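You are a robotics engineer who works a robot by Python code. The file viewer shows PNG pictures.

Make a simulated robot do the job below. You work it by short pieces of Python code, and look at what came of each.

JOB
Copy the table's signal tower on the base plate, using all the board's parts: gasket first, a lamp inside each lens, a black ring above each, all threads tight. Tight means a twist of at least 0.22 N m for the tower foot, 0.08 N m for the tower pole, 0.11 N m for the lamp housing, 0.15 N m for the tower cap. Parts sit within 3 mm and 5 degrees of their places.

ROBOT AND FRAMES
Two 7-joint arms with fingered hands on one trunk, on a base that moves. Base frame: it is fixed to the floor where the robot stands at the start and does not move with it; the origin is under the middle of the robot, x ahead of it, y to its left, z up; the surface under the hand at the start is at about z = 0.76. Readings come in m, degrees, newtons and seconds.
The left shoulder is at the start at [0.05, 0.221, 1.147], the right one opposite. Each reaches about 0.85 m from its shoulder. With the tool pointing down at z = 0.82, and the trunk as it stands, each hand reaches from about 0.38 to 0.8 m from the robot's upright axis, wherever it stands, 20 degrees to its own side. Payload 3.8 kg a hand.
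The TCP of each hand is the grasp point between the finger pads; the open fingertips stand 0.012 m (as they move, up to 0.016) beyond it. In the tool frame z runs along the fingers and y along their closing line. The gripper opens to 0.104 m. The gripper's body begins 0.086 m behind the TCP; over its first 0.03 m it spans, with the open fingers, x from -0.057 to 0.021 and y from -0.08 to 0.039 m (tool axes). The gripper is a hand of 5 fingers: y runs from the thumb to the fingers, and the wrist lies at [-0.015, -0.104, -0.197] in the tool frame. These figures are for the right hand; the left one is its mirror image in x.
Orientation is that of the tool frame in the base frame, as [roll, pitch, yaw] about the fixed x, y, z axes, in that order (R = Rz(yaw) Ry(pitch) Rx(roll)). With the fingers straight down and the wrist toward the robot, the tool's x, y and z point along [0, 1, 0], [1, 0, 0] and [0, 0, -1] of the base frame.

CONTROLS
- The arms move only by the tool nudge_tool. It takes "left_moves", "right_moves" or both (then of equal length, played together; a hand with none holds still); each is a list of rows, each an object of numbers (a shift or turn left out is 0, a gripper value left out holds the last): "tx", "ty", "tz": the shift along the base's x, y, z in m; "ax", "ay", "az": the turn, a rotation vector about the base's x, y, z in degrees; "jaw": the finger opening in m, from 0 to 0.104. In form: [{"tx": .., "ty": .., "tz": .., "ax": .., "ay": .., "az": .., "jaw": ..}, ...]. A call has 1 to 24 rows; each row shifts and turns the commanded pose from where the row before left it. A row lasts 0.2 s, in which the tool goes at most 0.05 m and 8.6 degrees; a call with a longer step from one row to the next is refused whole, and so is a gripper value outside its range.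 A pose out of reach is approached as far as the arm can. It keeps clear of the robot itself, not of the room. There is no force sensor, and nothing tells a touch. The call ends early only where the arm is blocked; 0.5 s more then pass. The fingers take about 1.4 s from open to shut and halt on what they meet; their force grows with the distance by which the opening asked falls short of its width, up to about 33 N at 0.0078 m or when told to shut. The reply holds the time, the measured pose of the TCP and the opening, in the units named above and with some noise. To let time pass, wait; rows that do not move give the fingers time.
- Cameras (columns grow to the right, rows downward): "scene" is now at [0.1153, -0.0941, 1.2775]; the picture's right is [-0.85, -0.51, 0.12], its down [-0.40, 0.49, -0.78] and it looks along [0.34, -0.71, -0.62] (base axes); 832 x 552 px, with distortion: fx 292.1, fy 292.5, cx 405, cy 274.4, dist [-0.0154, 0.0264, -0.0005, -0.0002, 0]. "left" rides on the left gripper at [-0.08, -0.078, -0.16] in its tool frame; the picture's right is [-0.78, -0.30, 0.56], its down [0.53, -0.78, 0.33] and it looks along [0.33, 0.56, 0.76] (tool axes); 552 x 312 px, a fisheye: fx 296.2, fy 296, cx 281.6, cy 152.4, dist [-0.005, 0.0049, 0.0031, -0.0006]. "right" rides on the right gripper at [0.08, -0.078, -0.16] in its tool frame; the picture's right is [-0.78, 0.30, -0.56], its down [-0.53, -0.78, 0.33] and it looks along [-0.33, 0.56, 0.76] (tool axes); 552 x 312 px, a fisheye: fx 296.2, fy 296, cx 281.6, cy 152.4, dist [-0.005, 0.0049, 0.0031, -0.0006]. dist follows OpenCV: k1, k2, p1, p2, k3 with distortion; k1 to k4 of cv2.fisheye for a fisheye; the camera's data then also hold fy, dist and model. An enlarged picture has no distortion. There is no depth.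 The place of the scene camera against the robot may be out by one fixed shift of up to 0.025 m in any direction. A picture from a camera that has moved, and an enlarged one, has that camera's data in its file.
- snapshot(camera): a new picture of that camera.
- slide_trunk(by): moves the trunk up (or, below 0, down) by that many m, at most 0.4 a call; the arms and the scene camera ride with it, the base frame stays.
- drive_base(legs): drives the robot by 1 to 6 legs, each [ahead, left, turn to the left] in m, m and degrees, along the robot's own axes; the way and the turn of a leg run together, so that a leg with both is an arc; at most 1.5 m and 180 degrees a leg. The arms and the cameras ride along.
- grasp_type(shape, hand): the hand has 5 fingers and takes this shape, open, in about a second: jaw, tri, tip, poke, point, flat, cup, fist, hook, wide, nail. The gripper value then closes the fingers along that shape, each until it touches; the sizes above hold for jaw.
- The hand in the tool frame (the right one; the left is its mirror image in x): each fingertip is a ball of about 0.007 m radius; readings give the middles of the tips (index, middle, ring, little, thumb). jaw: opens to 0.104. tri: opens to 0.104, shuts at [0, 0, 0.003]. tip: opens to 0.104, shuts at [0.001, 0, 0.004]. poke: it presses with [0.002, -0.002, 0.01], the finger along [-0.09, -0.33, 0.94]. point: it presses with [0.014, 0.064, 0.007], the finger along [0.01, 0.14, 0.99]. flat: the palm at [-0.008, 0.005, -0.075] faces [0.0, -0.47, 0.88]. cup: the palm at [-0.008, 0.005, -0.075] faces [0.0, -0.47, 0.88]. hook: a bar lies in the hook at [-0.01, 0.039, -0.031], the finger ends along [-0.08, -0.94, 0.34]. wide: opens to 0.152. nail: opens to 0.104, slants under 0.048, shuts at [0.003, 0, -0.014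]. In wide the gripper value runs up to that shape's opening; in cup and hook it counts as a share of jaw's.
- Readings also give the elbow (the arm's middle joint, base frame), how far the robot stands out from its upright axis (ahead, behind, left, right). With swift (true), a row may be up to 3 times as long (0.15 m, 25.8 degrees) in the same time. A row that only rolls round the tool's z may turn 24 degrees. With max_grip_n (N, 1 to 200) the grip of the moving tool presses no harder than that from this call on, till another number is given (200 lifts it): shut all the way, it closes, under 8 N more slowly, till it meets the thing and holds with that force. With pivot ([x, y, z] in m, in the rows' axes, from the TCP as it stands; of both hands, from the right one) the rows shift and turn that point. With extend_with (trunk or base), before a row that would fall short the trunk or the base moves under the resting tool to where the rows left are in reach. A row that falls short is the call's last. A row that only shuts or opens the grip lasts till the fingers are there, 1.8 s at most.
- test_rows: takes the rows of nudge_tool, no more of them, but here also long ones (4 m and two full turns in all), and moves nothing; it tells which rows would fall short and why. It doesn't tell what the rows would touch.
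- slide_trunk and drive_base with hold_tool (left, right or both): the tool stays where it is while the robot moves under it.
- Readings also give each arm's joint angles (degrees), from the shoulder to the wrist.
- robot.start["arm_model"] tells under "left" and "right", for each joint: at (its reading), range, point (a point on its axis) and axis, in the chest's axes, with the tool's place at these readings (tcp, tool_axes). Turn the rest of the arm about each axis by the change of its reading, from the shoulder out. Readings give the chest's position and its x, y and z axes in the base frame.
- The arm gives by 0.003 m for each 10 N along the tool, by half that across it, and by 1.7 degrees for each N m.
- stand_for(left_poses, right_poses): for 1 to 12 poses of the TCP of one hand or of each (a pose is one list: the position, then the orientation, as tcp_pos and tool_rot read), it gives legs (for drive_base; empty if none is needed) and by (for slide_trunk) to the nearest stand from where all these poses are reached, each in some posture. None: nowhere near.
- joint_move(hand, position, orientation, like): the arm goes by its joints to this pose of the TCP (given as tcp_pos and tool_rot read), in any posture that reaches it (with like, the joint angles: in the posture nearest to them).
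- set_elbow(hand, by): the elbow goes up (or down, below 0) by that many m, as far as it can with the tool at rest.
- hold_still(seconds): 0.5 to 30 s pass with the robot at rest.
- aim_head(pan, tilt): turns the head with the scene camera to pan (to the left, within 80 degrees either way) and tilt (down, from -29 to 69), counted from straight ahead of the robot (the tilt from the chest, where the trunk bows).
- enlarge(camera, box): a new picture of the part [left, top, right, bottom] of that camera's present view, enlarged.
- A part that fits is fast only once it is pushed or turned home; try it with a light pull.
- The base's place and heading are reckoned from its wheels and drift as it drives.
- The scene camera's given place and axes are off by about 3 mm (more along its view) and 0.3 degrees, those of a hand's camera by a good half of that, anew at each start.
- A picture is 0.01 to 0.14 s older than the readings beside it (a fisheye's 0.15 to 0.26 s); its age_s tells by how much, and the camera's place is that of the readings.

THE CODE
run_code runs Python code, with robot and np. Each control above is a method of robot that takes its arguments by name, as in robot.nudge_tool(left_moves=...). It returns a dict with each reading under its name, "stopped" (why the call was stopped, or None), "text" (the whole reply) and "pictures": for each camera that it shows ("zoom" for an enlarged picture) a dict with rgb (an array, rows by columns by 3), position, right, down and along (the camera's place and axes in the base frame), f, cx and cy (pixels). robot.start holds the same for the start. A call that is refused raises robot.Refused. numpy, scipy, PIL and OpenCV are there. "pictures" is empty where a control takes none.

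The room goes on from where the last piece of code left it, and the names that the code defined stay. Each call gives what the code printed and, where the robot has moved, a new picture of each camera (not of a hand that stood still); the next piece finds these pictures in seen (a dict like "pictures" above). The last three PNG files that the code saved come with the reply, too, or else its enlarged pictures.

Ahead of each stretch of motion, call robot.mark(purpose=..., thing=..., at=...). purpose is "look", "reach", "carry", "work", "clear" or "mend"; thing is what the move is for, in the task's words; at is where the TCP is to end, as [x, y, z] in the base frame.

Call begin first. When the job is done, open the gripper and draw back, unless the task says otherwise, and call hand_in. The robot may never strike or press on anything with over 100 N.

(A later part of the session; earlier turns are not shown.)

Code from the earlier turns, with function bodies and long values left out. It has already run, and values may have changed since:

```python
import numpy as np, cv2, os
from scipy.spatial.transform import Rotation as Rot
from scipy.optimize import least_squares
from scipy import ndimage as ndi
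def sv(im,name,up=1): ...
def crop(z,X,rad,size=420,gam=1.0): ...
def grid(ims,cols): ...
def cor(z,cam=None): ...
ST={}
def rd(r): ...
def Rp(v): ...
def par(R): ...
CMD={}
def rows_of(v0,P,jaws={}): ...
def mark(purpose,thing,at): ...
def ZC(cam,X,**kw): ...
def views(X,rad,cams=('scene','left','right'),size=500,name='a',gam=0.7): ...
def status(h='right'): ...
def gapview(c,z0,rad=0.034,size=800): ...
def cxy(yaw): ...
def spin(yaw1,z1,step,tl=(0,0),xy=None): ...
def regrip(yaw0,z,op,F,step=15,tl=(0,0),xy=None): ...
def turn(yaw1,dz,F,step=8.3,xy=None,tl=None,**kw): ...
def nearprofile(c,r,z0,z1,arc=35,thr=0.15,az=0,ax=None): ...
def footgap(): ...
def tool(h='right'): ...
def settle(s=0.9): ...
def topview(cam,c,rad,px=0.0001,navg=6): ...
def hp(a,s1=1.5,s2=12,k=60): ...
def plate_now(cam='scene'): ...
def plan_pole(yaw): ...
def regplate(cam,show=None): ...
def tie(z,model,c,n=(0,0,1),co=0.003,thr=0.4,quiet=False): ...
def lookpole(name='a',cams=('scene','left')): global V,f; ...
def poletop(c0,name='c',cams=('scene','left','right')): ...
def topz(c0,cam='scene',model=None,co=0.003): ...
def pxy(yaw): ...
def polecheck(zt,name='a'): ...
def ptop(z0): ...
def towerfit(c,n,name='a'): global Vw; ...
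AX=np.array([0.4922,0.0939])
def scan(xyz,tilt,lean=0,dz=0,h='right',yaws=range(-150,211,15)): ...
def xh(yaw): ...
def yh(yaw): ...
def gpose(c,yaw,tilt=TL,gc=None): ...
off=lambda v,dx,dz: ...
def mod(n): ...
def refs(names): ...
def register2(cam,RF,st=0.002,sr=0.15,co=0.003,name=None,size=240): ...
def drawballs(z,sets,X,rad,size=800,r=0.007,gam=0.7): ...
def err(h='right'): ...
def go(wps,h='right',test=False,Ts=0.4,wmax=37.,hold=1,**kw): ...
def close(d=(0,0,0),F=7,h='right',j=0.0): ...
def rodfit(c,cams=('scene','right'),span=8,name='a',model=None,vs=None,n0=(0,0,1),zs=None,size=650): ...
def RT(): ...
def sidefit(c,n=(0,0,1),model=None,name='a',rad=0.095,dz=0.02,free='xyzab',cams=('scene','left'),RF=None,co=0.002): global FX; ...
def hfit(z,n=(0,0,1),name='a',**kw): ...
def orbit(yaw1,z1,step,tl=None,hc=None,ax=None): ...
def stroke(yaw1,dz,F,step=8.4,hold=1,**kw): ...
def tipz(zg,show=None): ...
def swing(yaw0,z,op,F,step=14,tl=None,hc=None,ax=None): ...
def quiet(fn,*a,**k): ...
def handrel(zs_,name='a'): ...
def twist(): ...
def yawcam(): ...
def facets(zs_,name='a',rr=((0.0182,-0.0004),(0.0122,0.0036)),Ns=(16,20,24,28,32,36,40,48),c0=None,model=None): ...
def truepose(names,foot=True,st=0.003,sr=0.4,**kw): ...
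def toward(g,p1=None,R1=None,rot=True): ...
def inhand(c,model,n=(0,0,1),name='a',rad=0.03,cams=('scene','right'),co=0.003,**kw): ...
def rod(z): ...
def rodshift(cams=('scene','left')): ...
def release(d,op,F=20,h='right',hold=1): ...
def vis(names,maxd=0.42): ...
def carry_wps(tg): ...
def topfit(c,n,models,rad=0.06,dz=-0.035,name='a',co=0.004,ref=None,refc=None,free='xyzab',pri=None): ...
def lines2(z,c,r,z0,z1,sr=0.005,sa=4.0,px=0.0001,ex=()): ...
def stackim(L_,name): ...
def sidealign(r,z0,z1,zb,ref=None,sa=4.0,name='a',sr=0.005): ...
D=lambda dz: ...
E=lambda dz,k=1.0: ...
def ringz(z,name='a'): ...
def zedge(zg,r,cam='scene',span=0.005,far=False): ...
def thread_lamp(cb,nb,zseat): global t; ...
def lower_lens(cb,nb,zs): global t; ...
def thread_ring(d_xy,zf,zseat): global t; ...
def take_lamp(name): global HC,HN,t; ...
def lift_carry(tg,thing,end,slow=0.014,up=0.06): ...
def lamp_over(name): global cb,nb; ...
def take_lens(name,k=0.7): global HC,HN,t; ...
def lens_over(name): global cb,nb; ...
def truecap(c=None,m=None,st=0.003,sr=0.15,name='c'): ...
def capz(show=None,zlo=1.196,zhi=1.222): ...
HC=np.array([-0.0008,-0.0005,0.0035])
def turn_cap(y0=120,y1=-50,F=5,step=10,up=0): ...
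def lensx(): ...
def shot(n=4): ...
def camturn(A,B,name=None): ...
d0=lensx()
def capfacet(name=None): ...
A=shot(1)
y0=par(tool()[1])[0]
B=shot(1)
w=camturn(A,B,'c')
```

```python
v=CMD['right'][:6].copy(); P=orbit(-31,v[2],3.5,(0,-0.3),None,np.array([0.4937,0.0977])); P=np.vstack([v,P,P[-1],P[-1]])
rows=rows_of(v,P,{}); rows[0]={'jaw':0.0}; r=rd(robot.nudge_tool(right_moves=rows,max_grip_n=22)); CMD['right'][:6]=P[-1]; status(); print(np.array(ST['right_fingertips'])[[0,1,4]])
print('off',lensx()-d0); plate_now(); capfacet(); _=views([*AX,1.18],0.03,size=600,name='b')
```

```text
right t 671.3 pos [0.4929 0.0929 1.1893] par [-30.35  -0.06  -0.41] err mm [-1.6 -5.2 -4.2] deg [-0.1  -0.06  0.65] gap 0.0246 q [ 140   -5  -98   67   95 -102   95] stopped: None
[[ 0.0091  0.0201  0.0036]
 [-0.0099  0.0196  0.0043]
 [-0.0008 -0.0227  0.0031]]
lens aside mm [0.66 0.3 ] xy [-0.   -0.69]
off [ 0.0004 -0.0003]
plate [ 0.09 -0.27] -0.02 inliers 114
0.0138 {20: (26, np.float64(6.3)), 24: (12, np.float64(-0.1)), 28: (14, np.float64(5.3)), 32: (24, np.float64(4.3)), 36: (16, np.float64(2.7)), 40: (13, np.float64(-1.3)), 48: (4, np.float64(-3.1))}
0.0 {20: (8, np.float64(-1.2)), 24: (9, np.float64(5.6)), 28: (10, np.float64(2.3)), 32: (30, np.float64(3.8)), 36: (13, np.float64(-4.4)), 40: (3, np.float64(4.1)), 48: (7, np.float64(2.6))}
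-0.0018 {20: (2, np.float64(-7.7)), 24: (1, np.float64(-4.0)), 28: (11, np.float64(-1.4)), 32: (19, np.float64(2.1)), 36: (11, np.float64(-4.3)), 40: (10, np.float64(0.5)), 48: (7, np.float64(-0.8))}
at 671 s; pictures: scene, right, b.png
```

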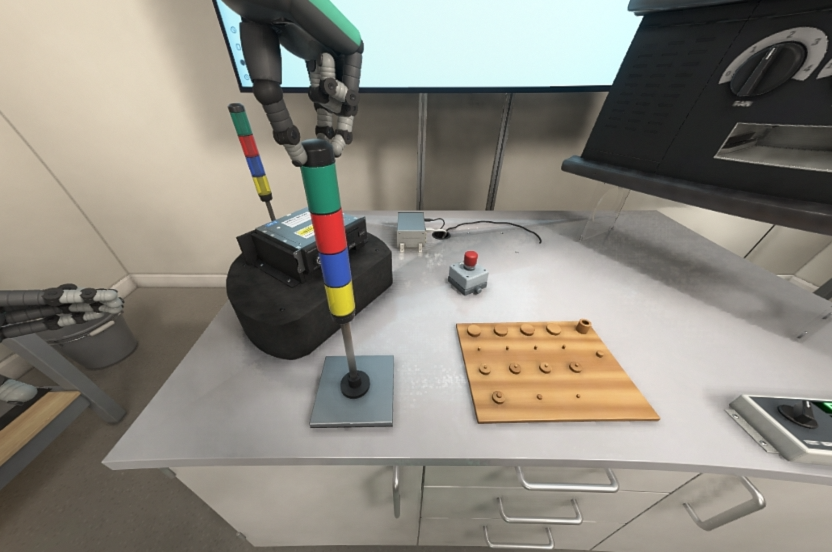

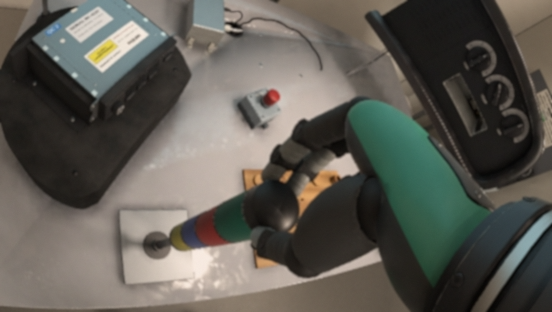

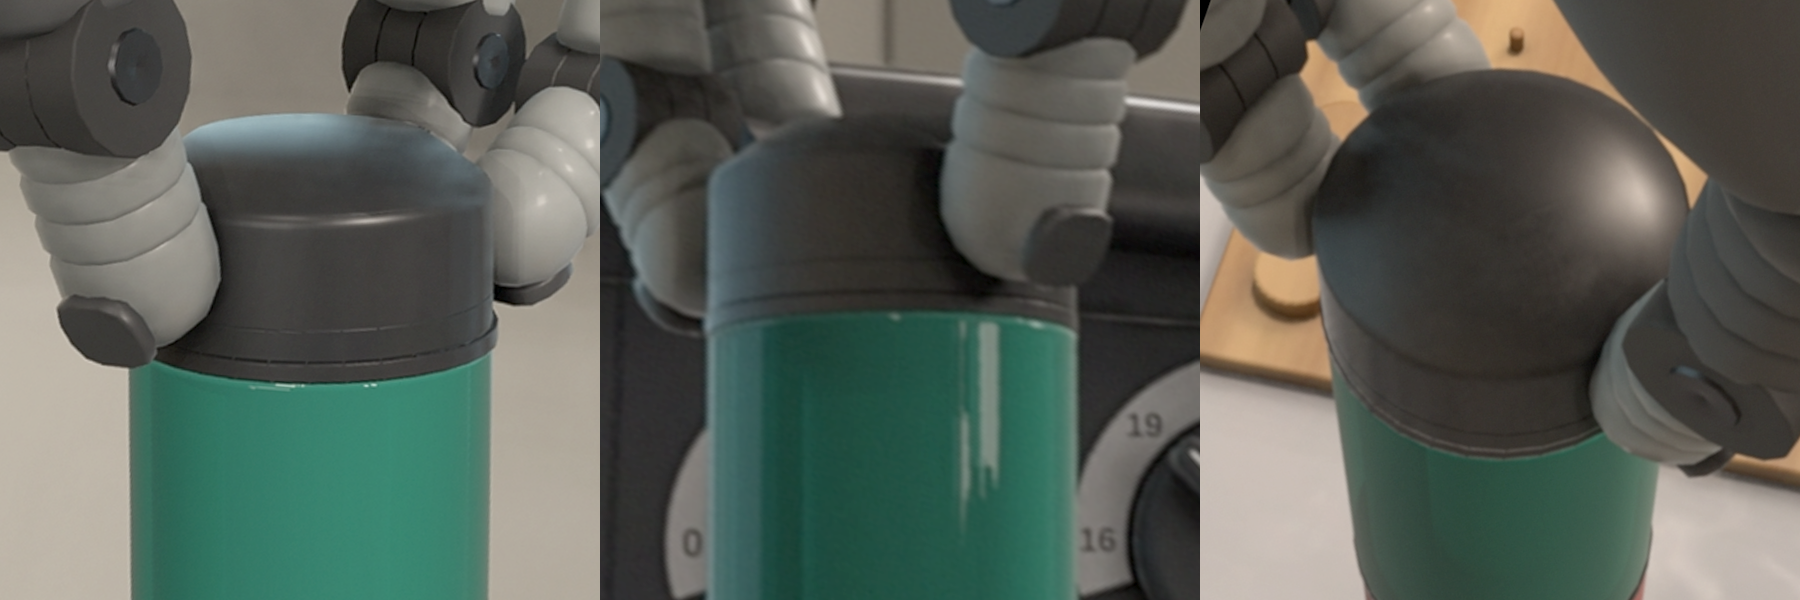

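```python
A=shot(1); y0=par(tool()[1])[0]; zA=[ZC('right',X,half=50) for X in ([0.80,0.22,0.9],[0.75,-0.15,0.8],[0.49,0.094,0.775],[0.55,-0.2,0.77],[0.72,-0.65,1.1])]
mark('clear','tower cap',CMD['right'][:3]); rd(robot.nudge_tool(right_moves=[{'jaw':0.052},{},{}],max_grip_n=22)); status(); B=shot(1)
w=camturn(A,B,'c'); print('twist N m',-w/1.7,'by readings',(y0-par(tool()[1])[0])/1.7); print('off',lensx()-d0); plate_now(); capfacet()
```

```text
right t 673.3 pos [0.4932 0.0929 1.1905] par [-30.88  -0.27  -0.43] err mm [-1.4 -5.2 -2.9] deg [-0.3   0.03  0.12] gap 0.0514 q [ 140   -5  -98   67   95 -103   96] stopped: None
camera turn deg [-0.038 -0.003 -0.359] shift mm [ 0.5  -1.05 -0.58] points 400 good 237 median px 0.158
twist N m 0.21091298548246235 by readings 0.3127863940250464
lens aside mm [0.28 0.58] xy [-0.44 -0.42]
off [-0. -0.]
plate [ 0.04 -0.21] -0.02 inliers 107
0.0138 {20: (5, np.float64(0.9)), 24: (4, np.float64(3.4)), 28: (2, np.float64(-0.9)), 32: (30, np.float64(4.3)), 36: (3, np.float64(-3.3)), 40: (4, np.float64(-2.9)), 48: (3, np.float64(-1.4))}
0.0 {20: (18, np.float64(1.1)), 24: (11, np.float64(-5.1)), 28: (10, np.float64(3.7)), 32: (28, np.float64(5.2)), 36: (7, np.float64(4.2)), 40: (3, np.float64(0.9)), 48: (12, np.float64(1.0))}
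-0.0018 {20: (4, np.float64(-3.1)), 24: (7, np.float64(3.2)), 28: (20, np.float64(-0.7)), 32: (20, np.float64(3.0)), 36: (12, np.float64(-2.5)), 40: (5, np.float64(-3.6)), 48: (10, np.float64(-0.7))}
at 673 s; pictures: scene, right, c.png
```

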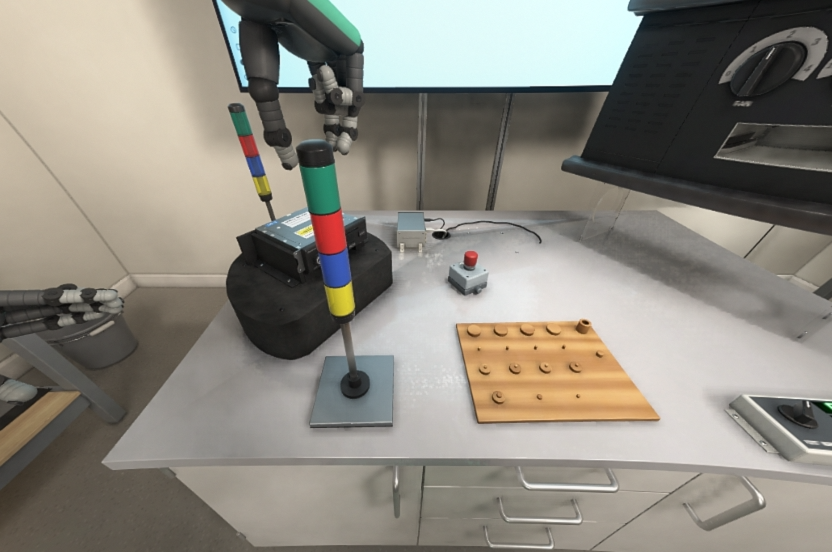

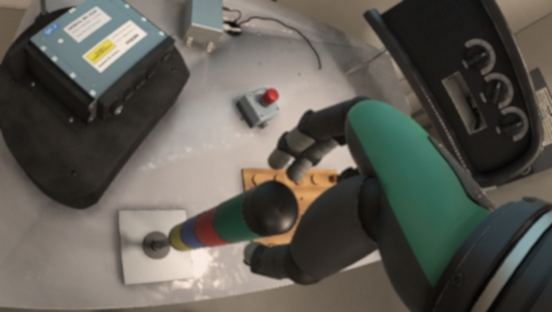

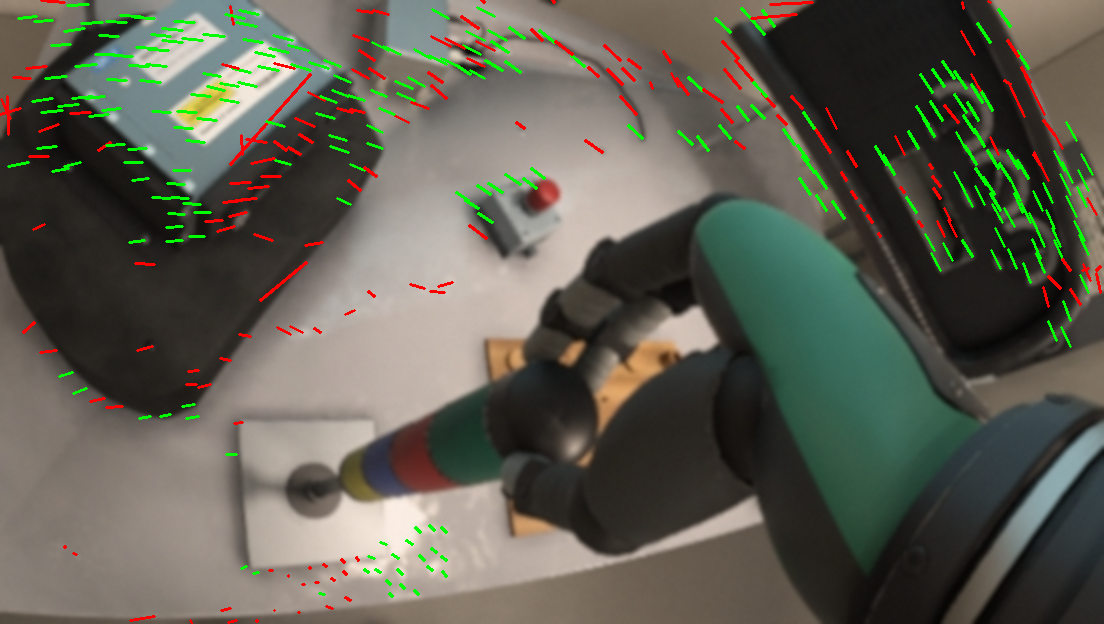

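```python
XS=np.array([[0.80,0.22,0.9],[0.75,-0.15,0.8],[0.49,0.094,0.775],[0.55,-0.2,0.77],[0.72,-0.65,1.1]]); zB=[ZC('right',X,half=50) for X in XS]
MA=np.array([A['right'],A['down'],A['along']]); MB=np.array([B['right'],B['down'],B['along']]); RA=[];RB=[];SS=[];ims=[];ID=[]
for i,(za,zb,X) in enumerate(zip(zA,zB,XS)):
    a8,b8=[cv2.cvtColor(np.ascontiguousarray(z['rgb']),cv2.COLOR_RGB2GRAY).astype(np.float32) for z in (za,zb)]
    hp=lambda g:np.clip(128+6*(ndi.gaussian_filter(np.sqrt(g+4),1.5)-ndi.gaussian_filter(np.sqrt(g+4),12))*16,0,255).astype(np.uint8); a8,b8=hp(a8),hp(b8)
    p=cv2.goodFeaturesToTrack(a8,60,0.08,15,blockSize=9); q,st,_=cv2.calcOpticalFlowPyrLK(a8,b8,p,None,winSize=(41,41),maxLevel=3); p2,_,_=cv2.calcOpticalFlowPyrLK(b8,a8,q,None,winSize=(41,41),maxLevel=3)
    ok=(st[:,0]==1)&(np.linalg.norm(p2-p,axis=2)[:,0]<0.3); p,q=p[ok,0],q[ok,0]
    def ry(z,p,M): r=z['along']+np.outer((p[:,0]-z['cx'])/z['f'],z['right'])+np.outer((p[:,1]-z['cy'])/z['f'],z['down']); r/=np.linalg.norm(r,axis=1,keepdims=True); return r@M.T@MA
    ra,rb=ry(za,p,MA),ry(zb,q,MB); s=np.full(len(p),np.linalg.norm(X-A['position'])); RA.append(ra);RB.append(rb);SS.append(s);ID+=[i]*len(p); ims.append(cv2.resize(za['rgb'],(380,380)))
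RA,RB,SS,ID=np.concatenate(RA),np.concatenate(RB),np.concatenate(SS),np.array(ID)
def f_(v):
    Y=SS[:,None]*RA-v[3:]; Y/=np.linalg.norm(Y,axis=1,keepdims=True); return np.r_[((Y-Rot.from_rotvec(v[:3]).apply(RB))*296).ravel(),v[3:]/0.005]
r=least_squares(f_,np.zeros(6),loss='cauchy',f_scale=0.05,x_scale=[1e-3]*6); e=np.linalg.norm(r.fun[:-3].reshape(-1,3),axis=1)
print(np.degrees(r.x[:3]).round(3),(r.x[3:]*1e3).round(2),[(int((ID==i).sum()),round(float(np.median(e[ID==i])),3)) for i in range(5)],'twist',-np.degrees(r.x[2])/1.7); sv(grid(ims,5),'a')
```

```text
[-0.057  0.019 -0.382] [ 0.75 -0.61 -0.49] [(60, 0.038), (17, 0.041), (34, 0.038), (5, 1.126), (50, 0.024)] twist 0.2247370578206153
at 673 s; pictures: a.png
```

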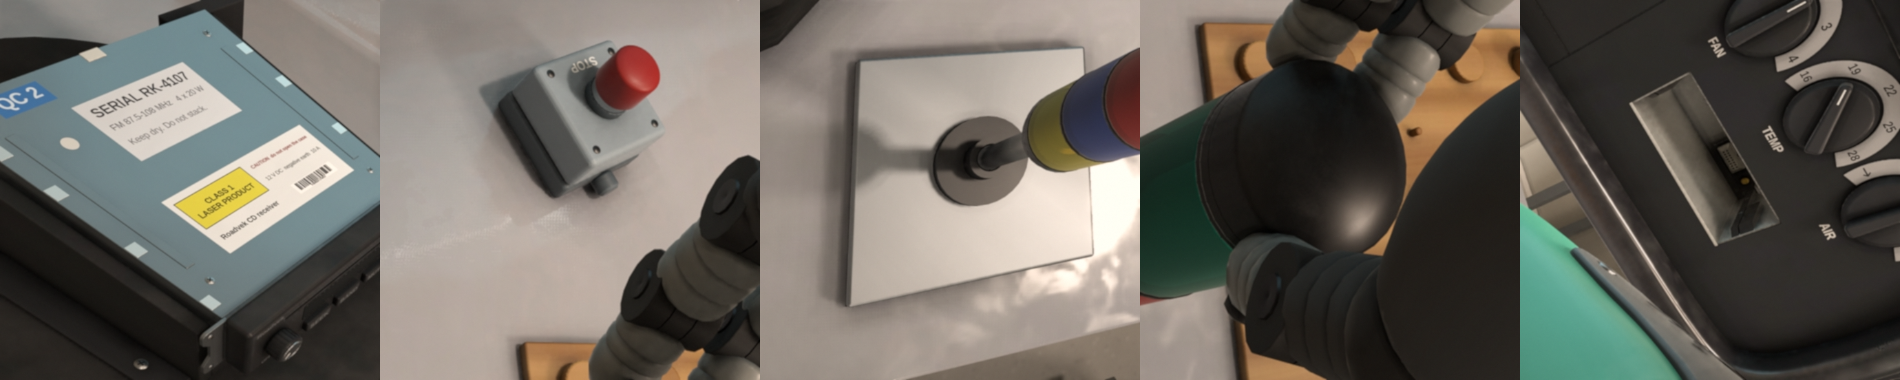

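```python
mark('work','tower cap',[*AX,1.19]); v=CMD['right'][:6].copy(); P=orbit(0,v[2],8.0,(0,-0.3),None,np.array([0.4934,0.0966])); P=np.vstack([P,P[-1]]); rows=rows_of(v,P,{}); rows[-1]={'jaw':0.0}
r=rd(robot.nudge_tool(right_moves=rows,max_grip_n=25)); CMD['right'][:6]=P[-1]; status(); o_=lensx()-d0; print('off',o_); capfacet()
stroke(-20,0,25,step=4.0,hold=2,tl=(0,-0.3),ax=np.array([0.4935,0.0972])-0.7*np.clip(o_,-0.001,0.001)); print('off',lensx()-d0); plate_now(); capfacet(); _=views([*AX,1.18],0.03,size=600,name='b')
```

```text
right t 676.4 pos [0.4928 0.0935 1.19  ] par [ 0.18 -0.04 -0.63] err mm [-1.1 -3.9 -3.5] deg [-0.04 -0.33  0.18] gap 0.0252 q [136   8 -92  81  91 -88  73] stopped: None
lens aside mm [0.28 0.4 ] xy [-0.27 -0.37]
off [0.0002 0.    ]
0.0138 {20: (6, np.float64(-8.0)), 24: (9, np.float64(-0.4)), 28: (10, np.float64(4.7)), 32: (32, np.float64(4.3)), 36: (2, np.float64(4.7)), 40: (6, np.float64(-4.2)), 48: (9, np.float64(-3.6))}
0.0 {20: (8, np.float64(-4.0)), 24: (9, np.float64(0.9)), 28: (9, np.float64(-1.1)), 32: (25, np.float64(4.7)), 36: (13, np.float64(-1.8)), 40: (11, np.float64(-1.8)), 48: (4, np.float64(1.8))}
-0.0018 {20: (12, np.float64(-7.9)), 24: (7, np.float64(7.2)), 28: (15, np.float64(-2.5)), 32: (30, np.float64(3.2)), 36: (22, np.float64(1.5)), 40: (7, np.float64(2.2)), 48: (3, np.float64(1.5))}
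right t 678.2 pos [0.4925 0.0923 1.1913] par [-19.41   0.17  -0.77] err mm [-1.6 -5.4 -2.2] deg [ 0.   -0.5   0.59] gap 0.0213 q [140   0 -96  74  93 -97  89] stopped: None
[[ 0.0089  0.0197  0.0043]
 [-0.0091  0.019   0.0041]
 [-0.0052 -0.0233  0.0028]]
lens aside mm [0.36 1.54] xy [-1.34 -0.76]
off [-0.0009 -0.0004]
plate [ 0.03 -0.27] -0.03 inliers 114
0.0138 {20: (13, np.float64(-4.4)), 24: (15, np.float64(-2.2)), 28: (9, np.float64(-1.0)), 32: (32, np.float64(-4.5)), 36: (7, np.float64(-3.2)), 40: (5, np.float64(4.2)), 48: (7, np.float64(-1.6))}
0.0 {20: (12, np.float64(-3.1)), 24: (9, np.float64(-4.9)), 28: (9, np.float64(2.6)), 32: (28, np.float64(-3.3)), 36: (15, np.float64(-4.6)), 40: (9, np.float64(2.3)), 48: (12, np.float64(-3.0))}
-0.0018 {20: (8, np.float64(2.4)), 24: (10, np.float64(-6.0)), 28: (11, np.float64(-2.9)), 32: (26, np.float64(0.7)), 36: (21, np.float64(-3.8)), 40: (7, np.float64(-1.4)), 48: (2, np.float64(2.6))}
at 678 s; pictures: scene, right, b.png
```

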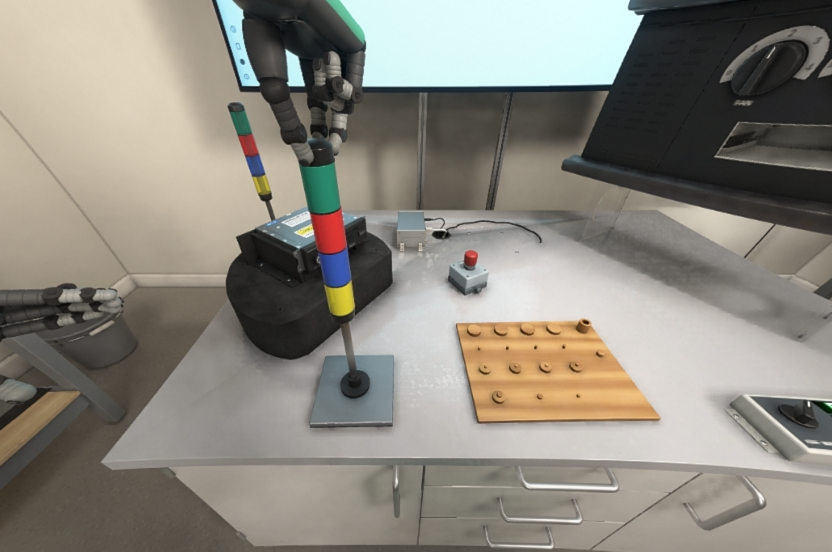

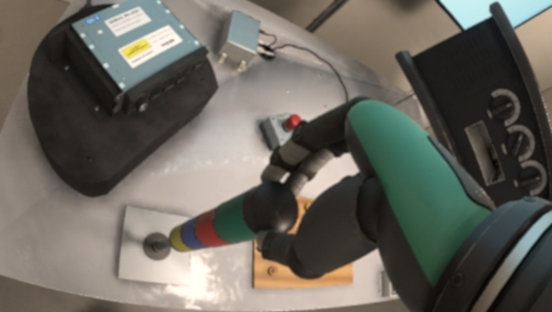

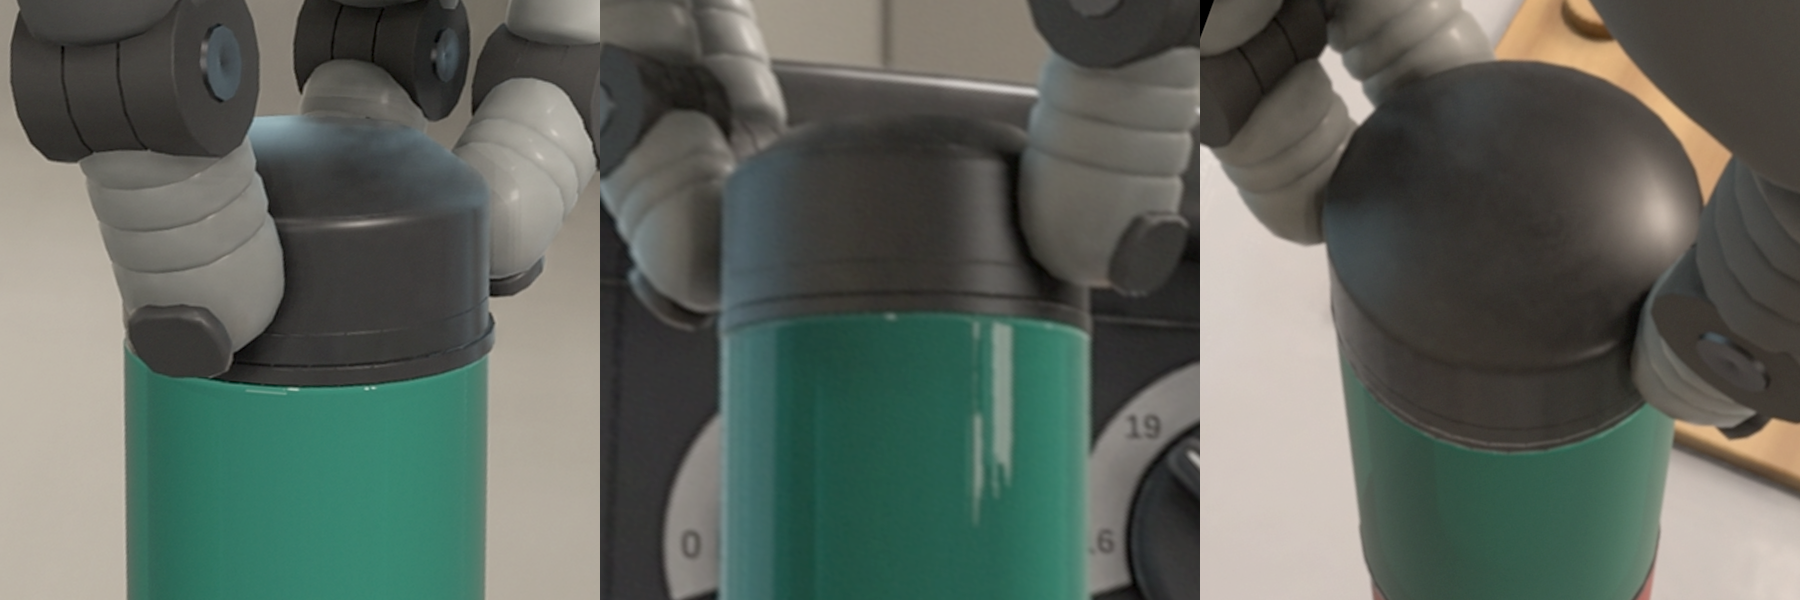

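```python
v=CMD['right'][:6].copy(); ax=v[:2]+(Rp(v)@HC)[:2]+[0.0004,0.0002]; P=orbit(-24,v[2],4.0,(0,-0.3),None,ax); P=np.vstack([v,P,P[-1],P[-1]])
rows=rows_of(v,P,{}); rows[0]={'jaw':0.0}; r=rd(robot.nudge_tool(right_moves=rows,max_grip_n=32)); CMD['right'][:6]=P[-1]; status(); print(np.array(ST['right_fingertips'])[[0,1,4]])
print('off',lensx()-d0); plate_now(); capfacet(); _=views([*AX,1.18],0.03,size=600,name='b')
A=shot(1); y0=par(tool()[1])[0]; XS=np.array([[0.80,0.22,0.9],[0.75,-0.15,0.8],[0.49,0.094,0.775],[0.72,-0.65,1.1]]); zA=[ZC('right',X,half=50) for X in XS]
```

```text
right t 679.7 pos [0.4939 0.092  1.1903] par [-23.28   0.05  -0.82] err mm [-0.7 -5.9 -3.1] deg [-0.16 -0.5   0.72] gap 0.0214 q [140  -2 -97  72  94 -99  91] stopped: None
[[ 0.0089  0.0197  0.0043]
 [-0.0085  0.0188  0.004 ]
 [-0.0009 -0.0231  0.0025]]
lens aside mm [-0.34  0.16] xy [-0.31  0.27]
off [0.0001 0.0006]
plate [ 0.05 -0.28] -0.03 inliers 114
0.0138 {20: (15, np.float64(7.5)), 24: (9, np.float64(5.0)), 28: (12, np.float64(3.4)), 32: (27, np.float64(0.1)), 36: (6, np.float64(-1.7)), 40: (9, np.float64(-2.6)), 48: (4, np.float64(-3.7))}
0.0 {20: (11, np.float64(-6.9)), 24: (14, np.float64(4.2)), 28: (17, np.float64(-3.0)), 32: (21, np.float64(-0.3)), 36: (14, np.float64(1.8)), 40: (9, np.float64(-2.2)), 48: (3, np.float64(-2.7))}
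-0.0018 {20: (7, np.float64(-1.4)), 24: (13, np.float64(-2.7)), 28: (16, np.float64(6.3)), 32: (18, np.float64(-2.2)), 36: (21, np.float64(4.8)), 40: (10, np.float64(-2.5)), 48: (5, np.float64(-1.4))}
at 680 s; pictures: scene, right, b.png
```

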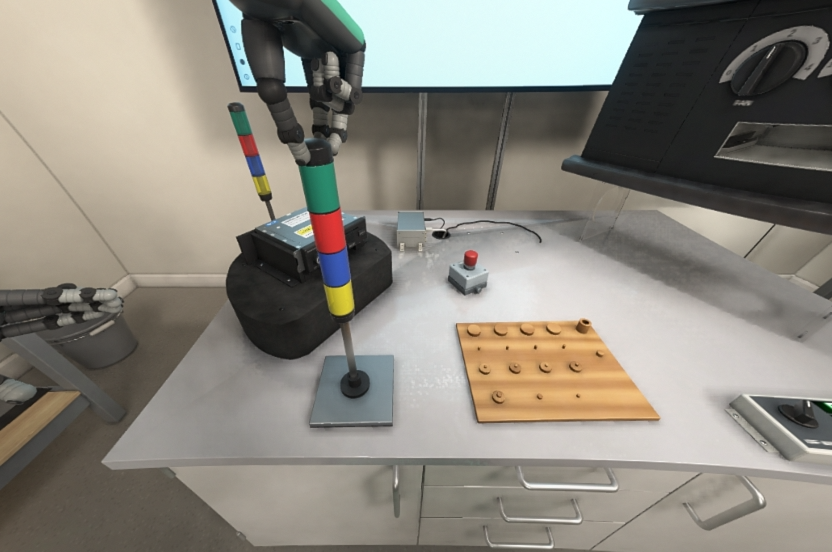

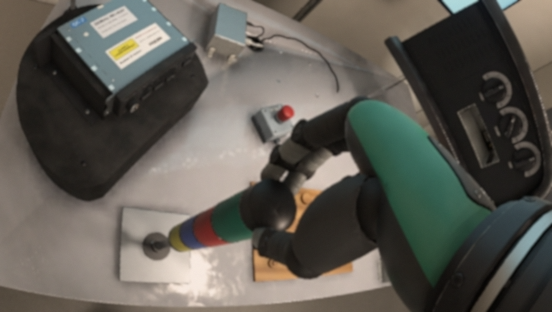

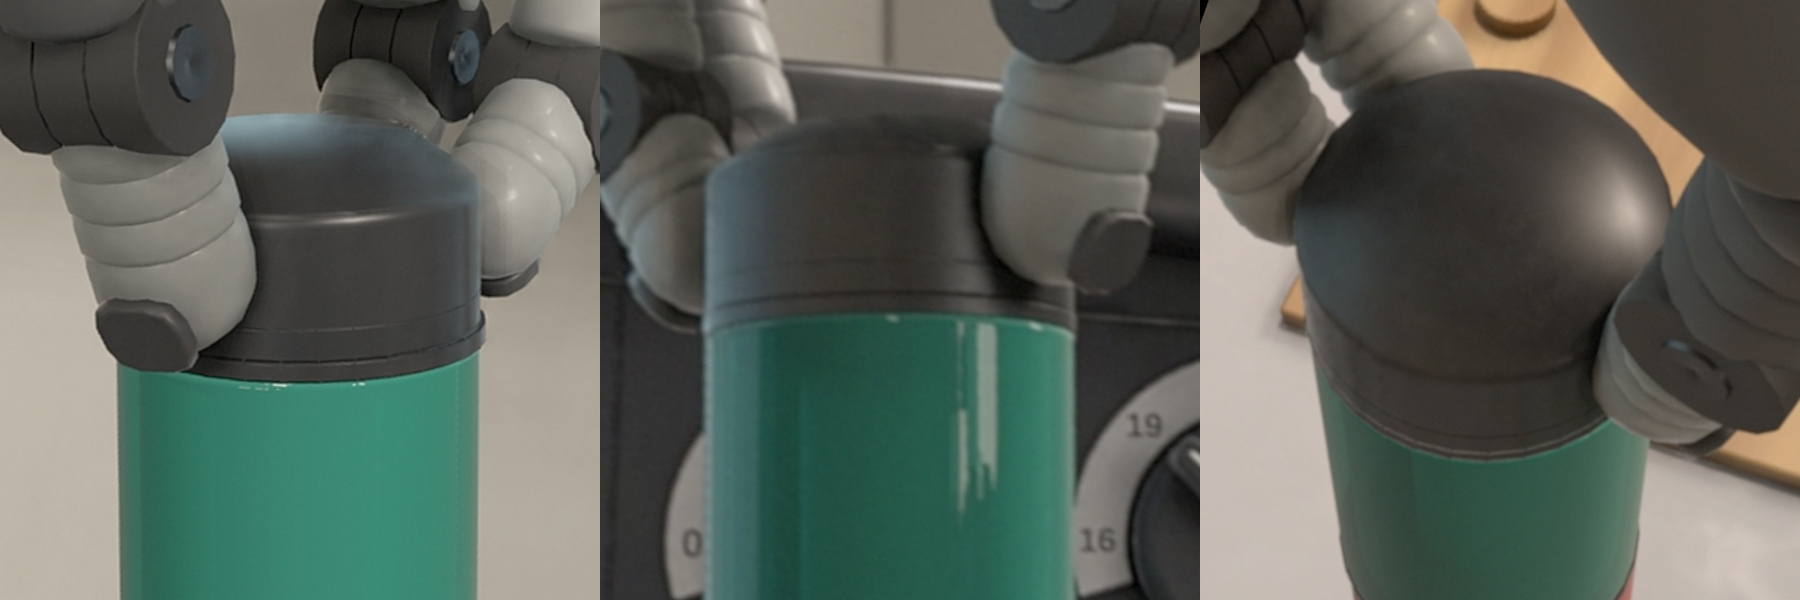

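```python
mark('clear','tower cap',[0.43,-0.12,1.2]); rd(robot.nudge_tool(right_moves=[{'jaw':0.075},{}],max_grip_n=32)); status(); B=shot(1)
zB=[ZC('right',X,half=50) for X in XS]
MA=np.array([A['right'],A['down'],A['along']]); MB=np.array([B['right'],B['down'],B['along']]); RA=[];RB=[];SS=[];ID=[]
for i,(za,zb,X) in enumerate(zip(zA,zB,XS)):
    a8,b8=[hp(cv2.cvtColor(np.ascontiguousarray(z['rgb']),cv2.COLOR_RGB2GRAY).astype(np.float32)) for z in (za,zb)]
    p=cv2.goodFeaturesToTrack(a8,60,0.08,15,blockSize=9); q,st,_=cv2.calcOpticalFlowPyrLK(a8,b8,p,None,winSize=(41,41),maxLevel=3); p2,_,_=cv2.calcOpticalFlowPyrLK(b8,a8,q,None,winSize=(41,41),maxLevel=3)
    ok=(st[:,0]==1)&(np.linalg.norm(p2-p,axis=2)[:,0]<0.3); p,q=p[ok,0],q[ok,0]
    RA.append(ry(za,p,MA));RB.append(ry(zb,q,MB));SS.append(np.full(len(p),np.linalg.norm(X-A['position'])));ID+=[i]*len(p)
RA,RB,SS,ID=np.concatenate(RA),np.concatenate(RB),np.concatenate(SS),np.array(ID)
r=least_squares(f_,np.zeros(6),loss='cauchy',f_scale=0.05,x_scale=[1e-3]*6); print(np.degrees(r.x[:3]).round(3),(r.x[3:]*1e3).round(2),'twist',-np.degrees(r.x[2])/1.7,'by readings',(y0-par(tool()[1])[0])/1.7)
print('off',lensx()-d0); plate_now(); capfacet(); _=views([*AX,1.16],0.08,size=750,name='b',cams=('scene','left'))
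```

```text
right t 681.7 pos [0.4925 0.0958 1.1897] par [-23.74   0.16  -0.64] err mm [-2.1 -2.2 -3.7] deg [ 0.01 -0.38  0.26] gap 0.0729 q [140  -2 -97  71  94 -99  92] stopped: None
[-0.017  0.022 -0.517] [ 1.19  1.72 -0.13] twist 0.3042248063551856 by readings 0.2729328697223361
lens aside mm [0.32 0.58] xy [-0.42 -0.46]
off [ 0.     -0.0001]
plate [ 0.04 -0.27] -0.04 inliers 114
0.0138 {20: (8, np.float64(-7.0)), 24: (6, np.float64(-1.0)), 28: (8, np.float64(1.1)), 32: (29, np.float64(0.1)), 36: (4, np.float64(2.0)), 40: (4, np.float64(-4.1)), 48: (2, np.float64(-0.7))}
0.0 {20: (10, np.float64(2.9)), 24: (9, np.float64(0.7)), 28: (8, np.float64(-3.9)), 32: (13, np.float64(0.4)), 36: (13, np.float64(2.2)), 40: (4, np.float64(0.1)), 48: (10, np.float64(2.6))}
-0.0018 {20: (5, np.float64(-6.1)), 24: (8, np.float64(-4.6)), 28: (18, np.float64(-5.5)), 32: (23, np.float64(-0.4)), 36: (13, np.float64(4.8)), 40: (5, np.float64(3.6)), 48: (2, np.float64(-3.3))}
at 682 s; pictures: scene, right, b.png
```

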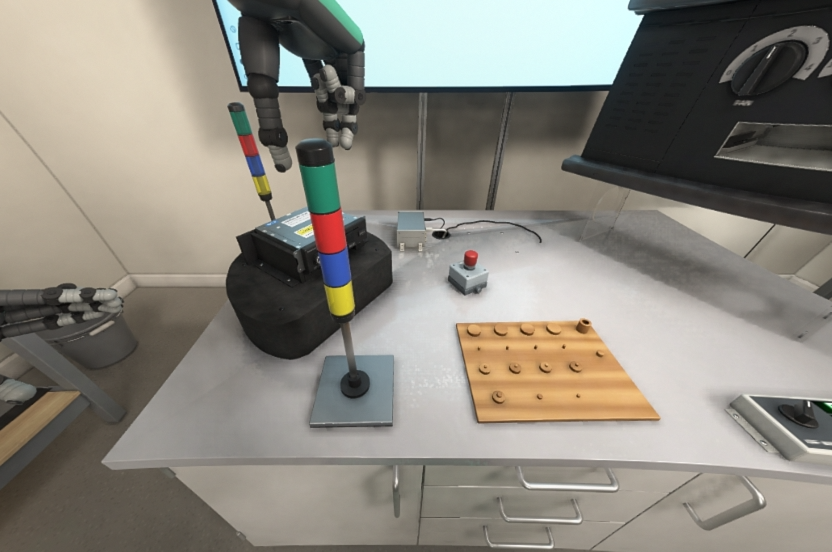

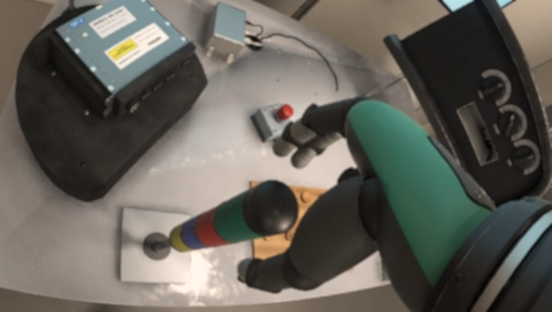

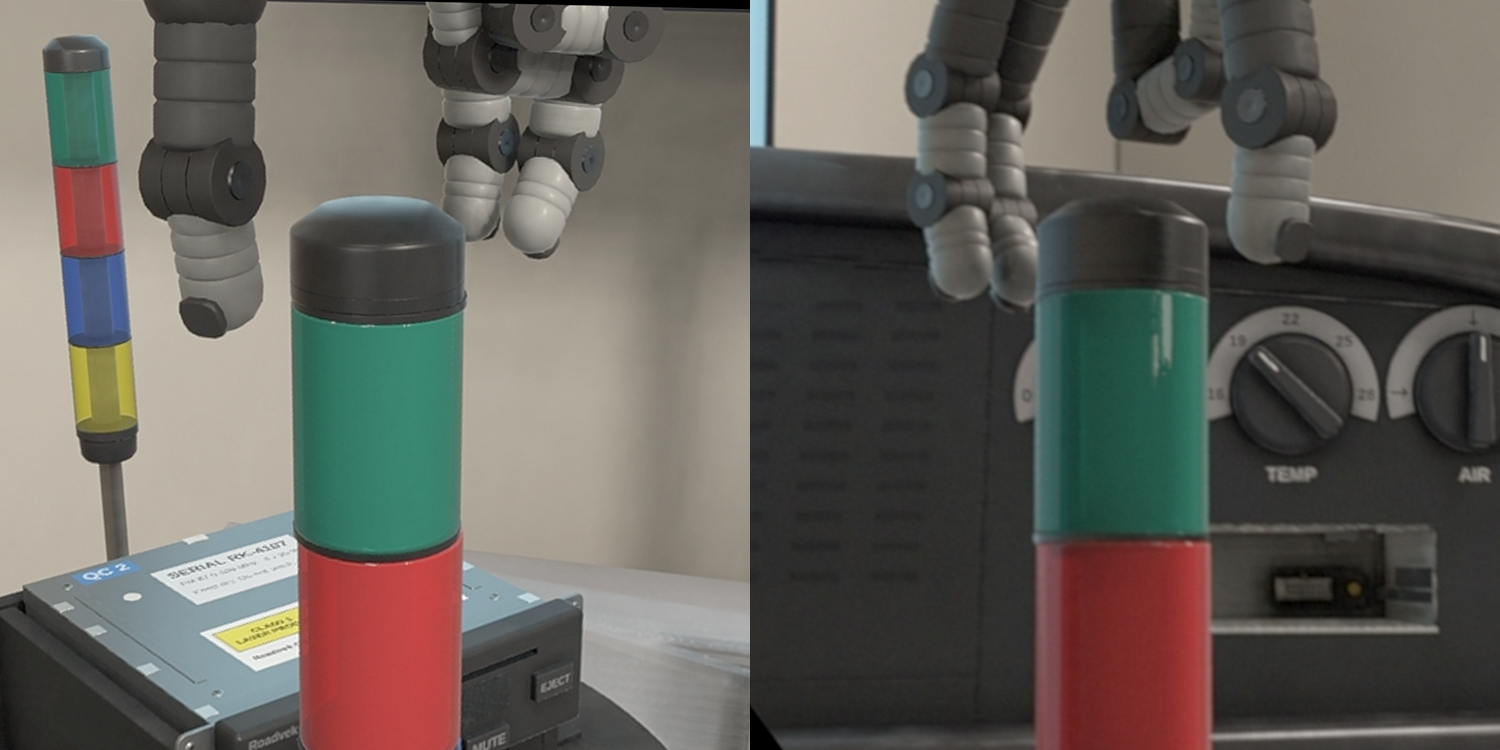

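```python
v=CMD['right'][:6].copy(); w0=off(v,-0.06,0.012); w1=np.r_[0.43,-0.17,1.15,-5,0,0]
wps=[(w0,0.5,None),(w1,0.9,0.104)]; go(wps,test=True)
```

```text
12 rows: every row is in reach
right fingertips at the last pose, as now bent (base frame): [[0.41, -0.865, 1.143], [0.413, -0.881, 1.143], [0.364, -0.905, 1.201], [0.364, -0.916, 1.208], [0.322, -0.885, 1.143]]
at 682 s; pictures: scene
```

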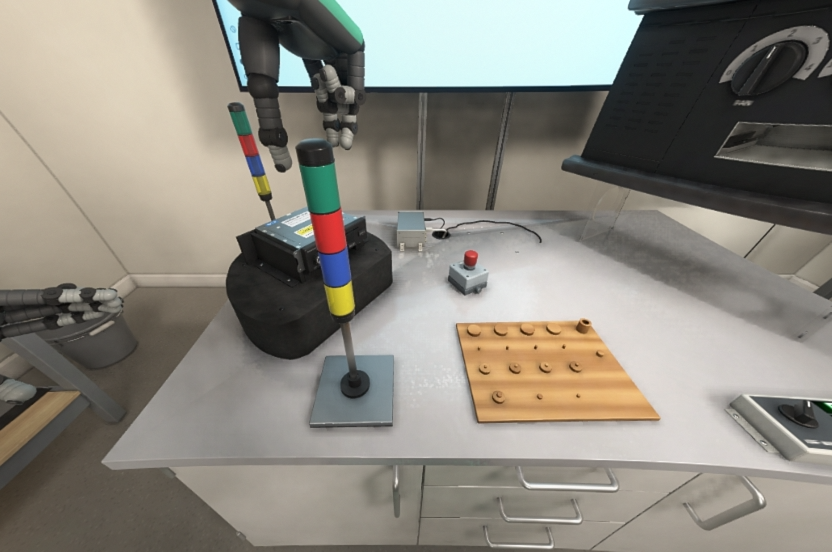

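```python
mark('clear','tower cap',w1[:3]); go(wps,hold=1,max_grip_n=200)
plate_now(); capz()
ims=[]
for cam in ('scene','left'):
    row=[]
    for zc_ in (0.80,0.95,1.05,1.16):
        z=views([*AX,zc_],0.06,cams=(cam,),name=None)[cam]; row.append(crop(cor(z),[*AX,zc_],0.06,480,0.7)['rgb'])
    ims+=row
sv(grid(ims,4),'a'); _=views([0.55,-0.29,0.775],0.2,cams=('scene',),size=900,name='b')
```

```text
right t 684.5 pos [ 0.4284 -0.1752  1.1463] par [-5.04  0.23 -0.42] err mm [-1.6 -5.2 -3.7] deg [ 0.19 -0.44 -0.04] gap 0.0983 q [140  61 -95 125  89 -90  68] stopped: None
plate [ 0.13 -0.37] -0.04 inliers 102
tower aside mm 0.12 green top 1.17574 cap top 1.19662 above green mm 20.88
at 684 s; pictures: scene, right, a.png, b.png
```

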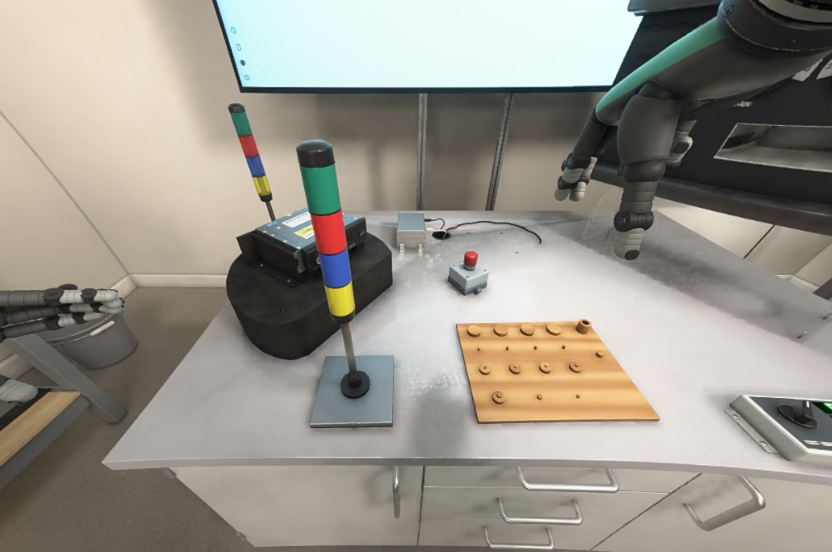

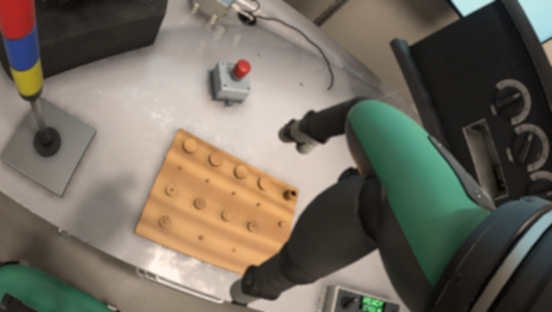

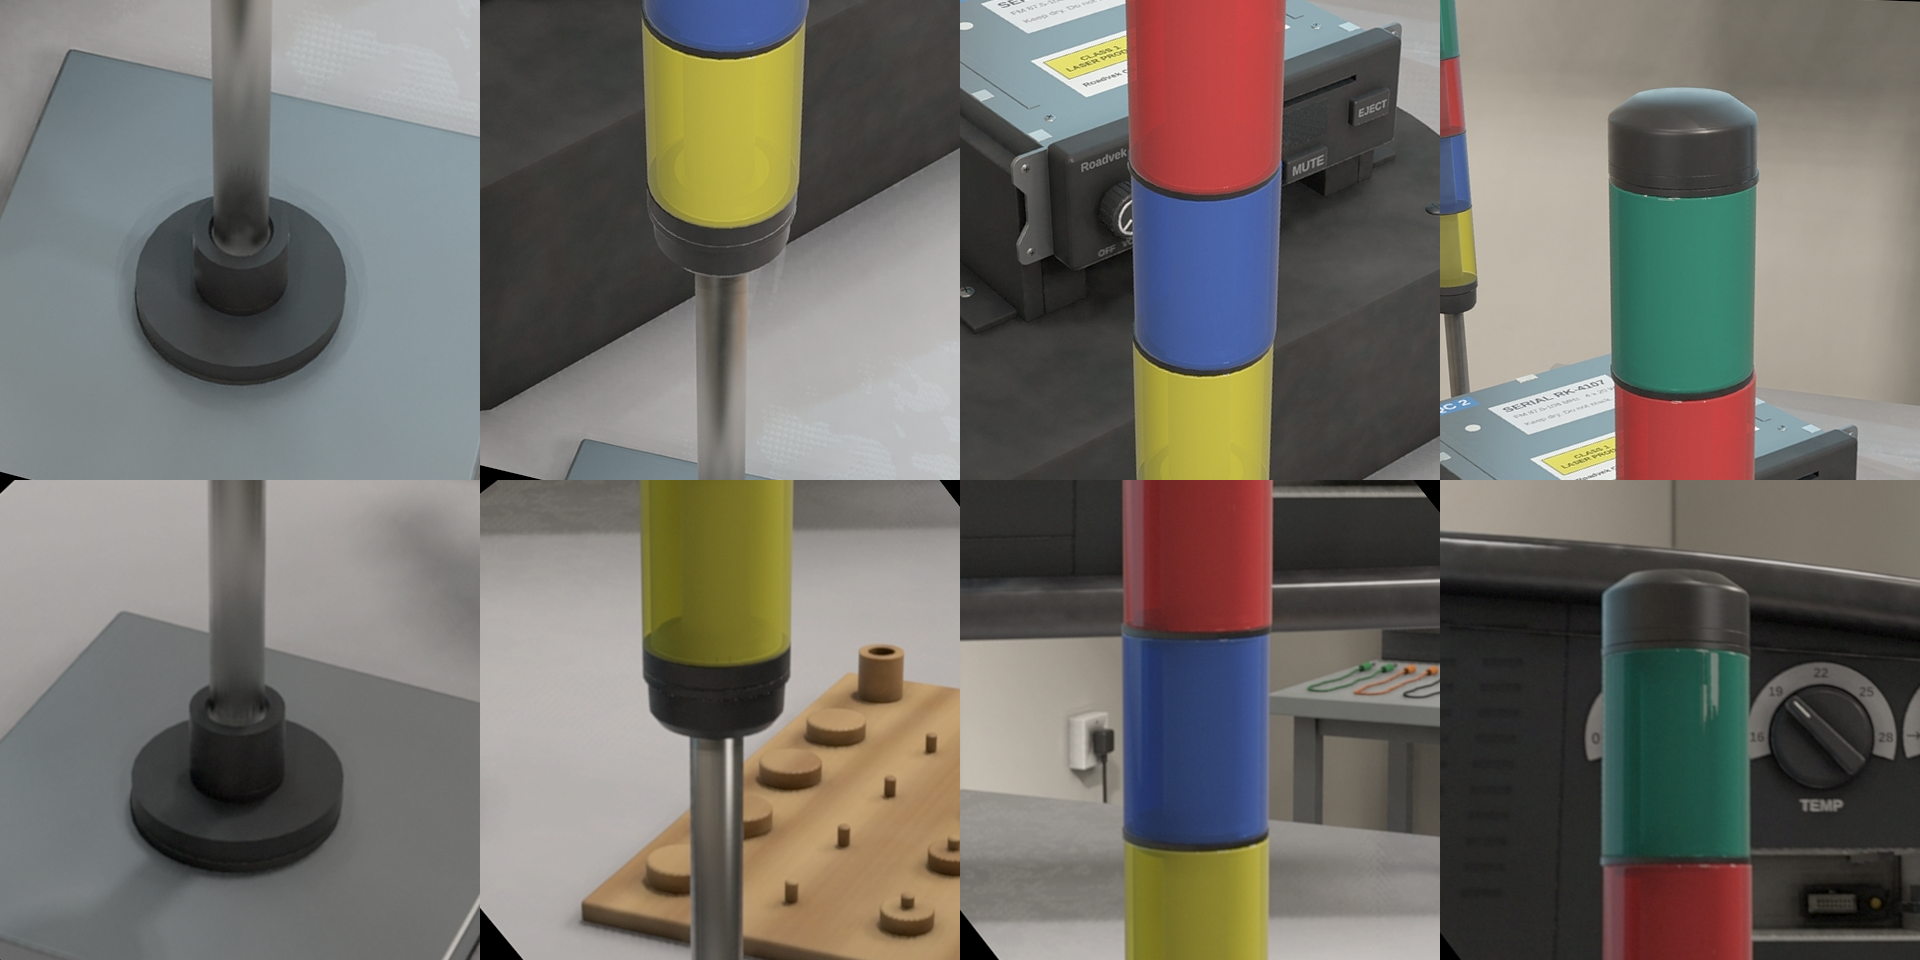

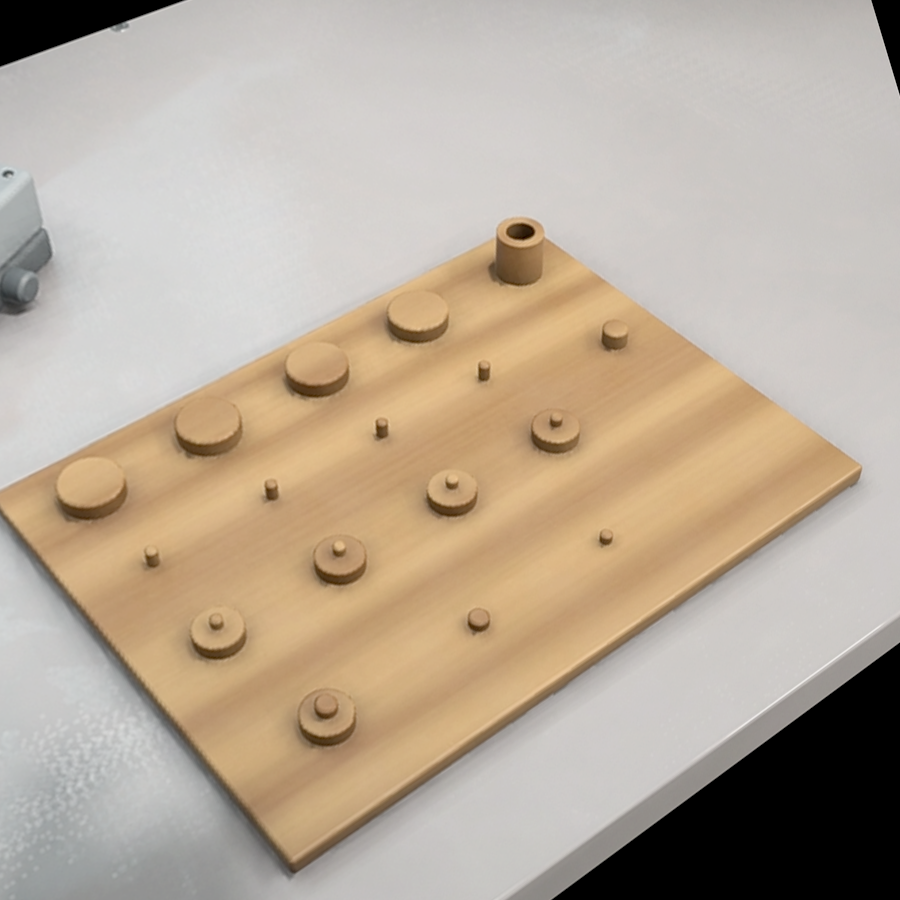

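Request:
hand_in()

```text
Handed in.
```

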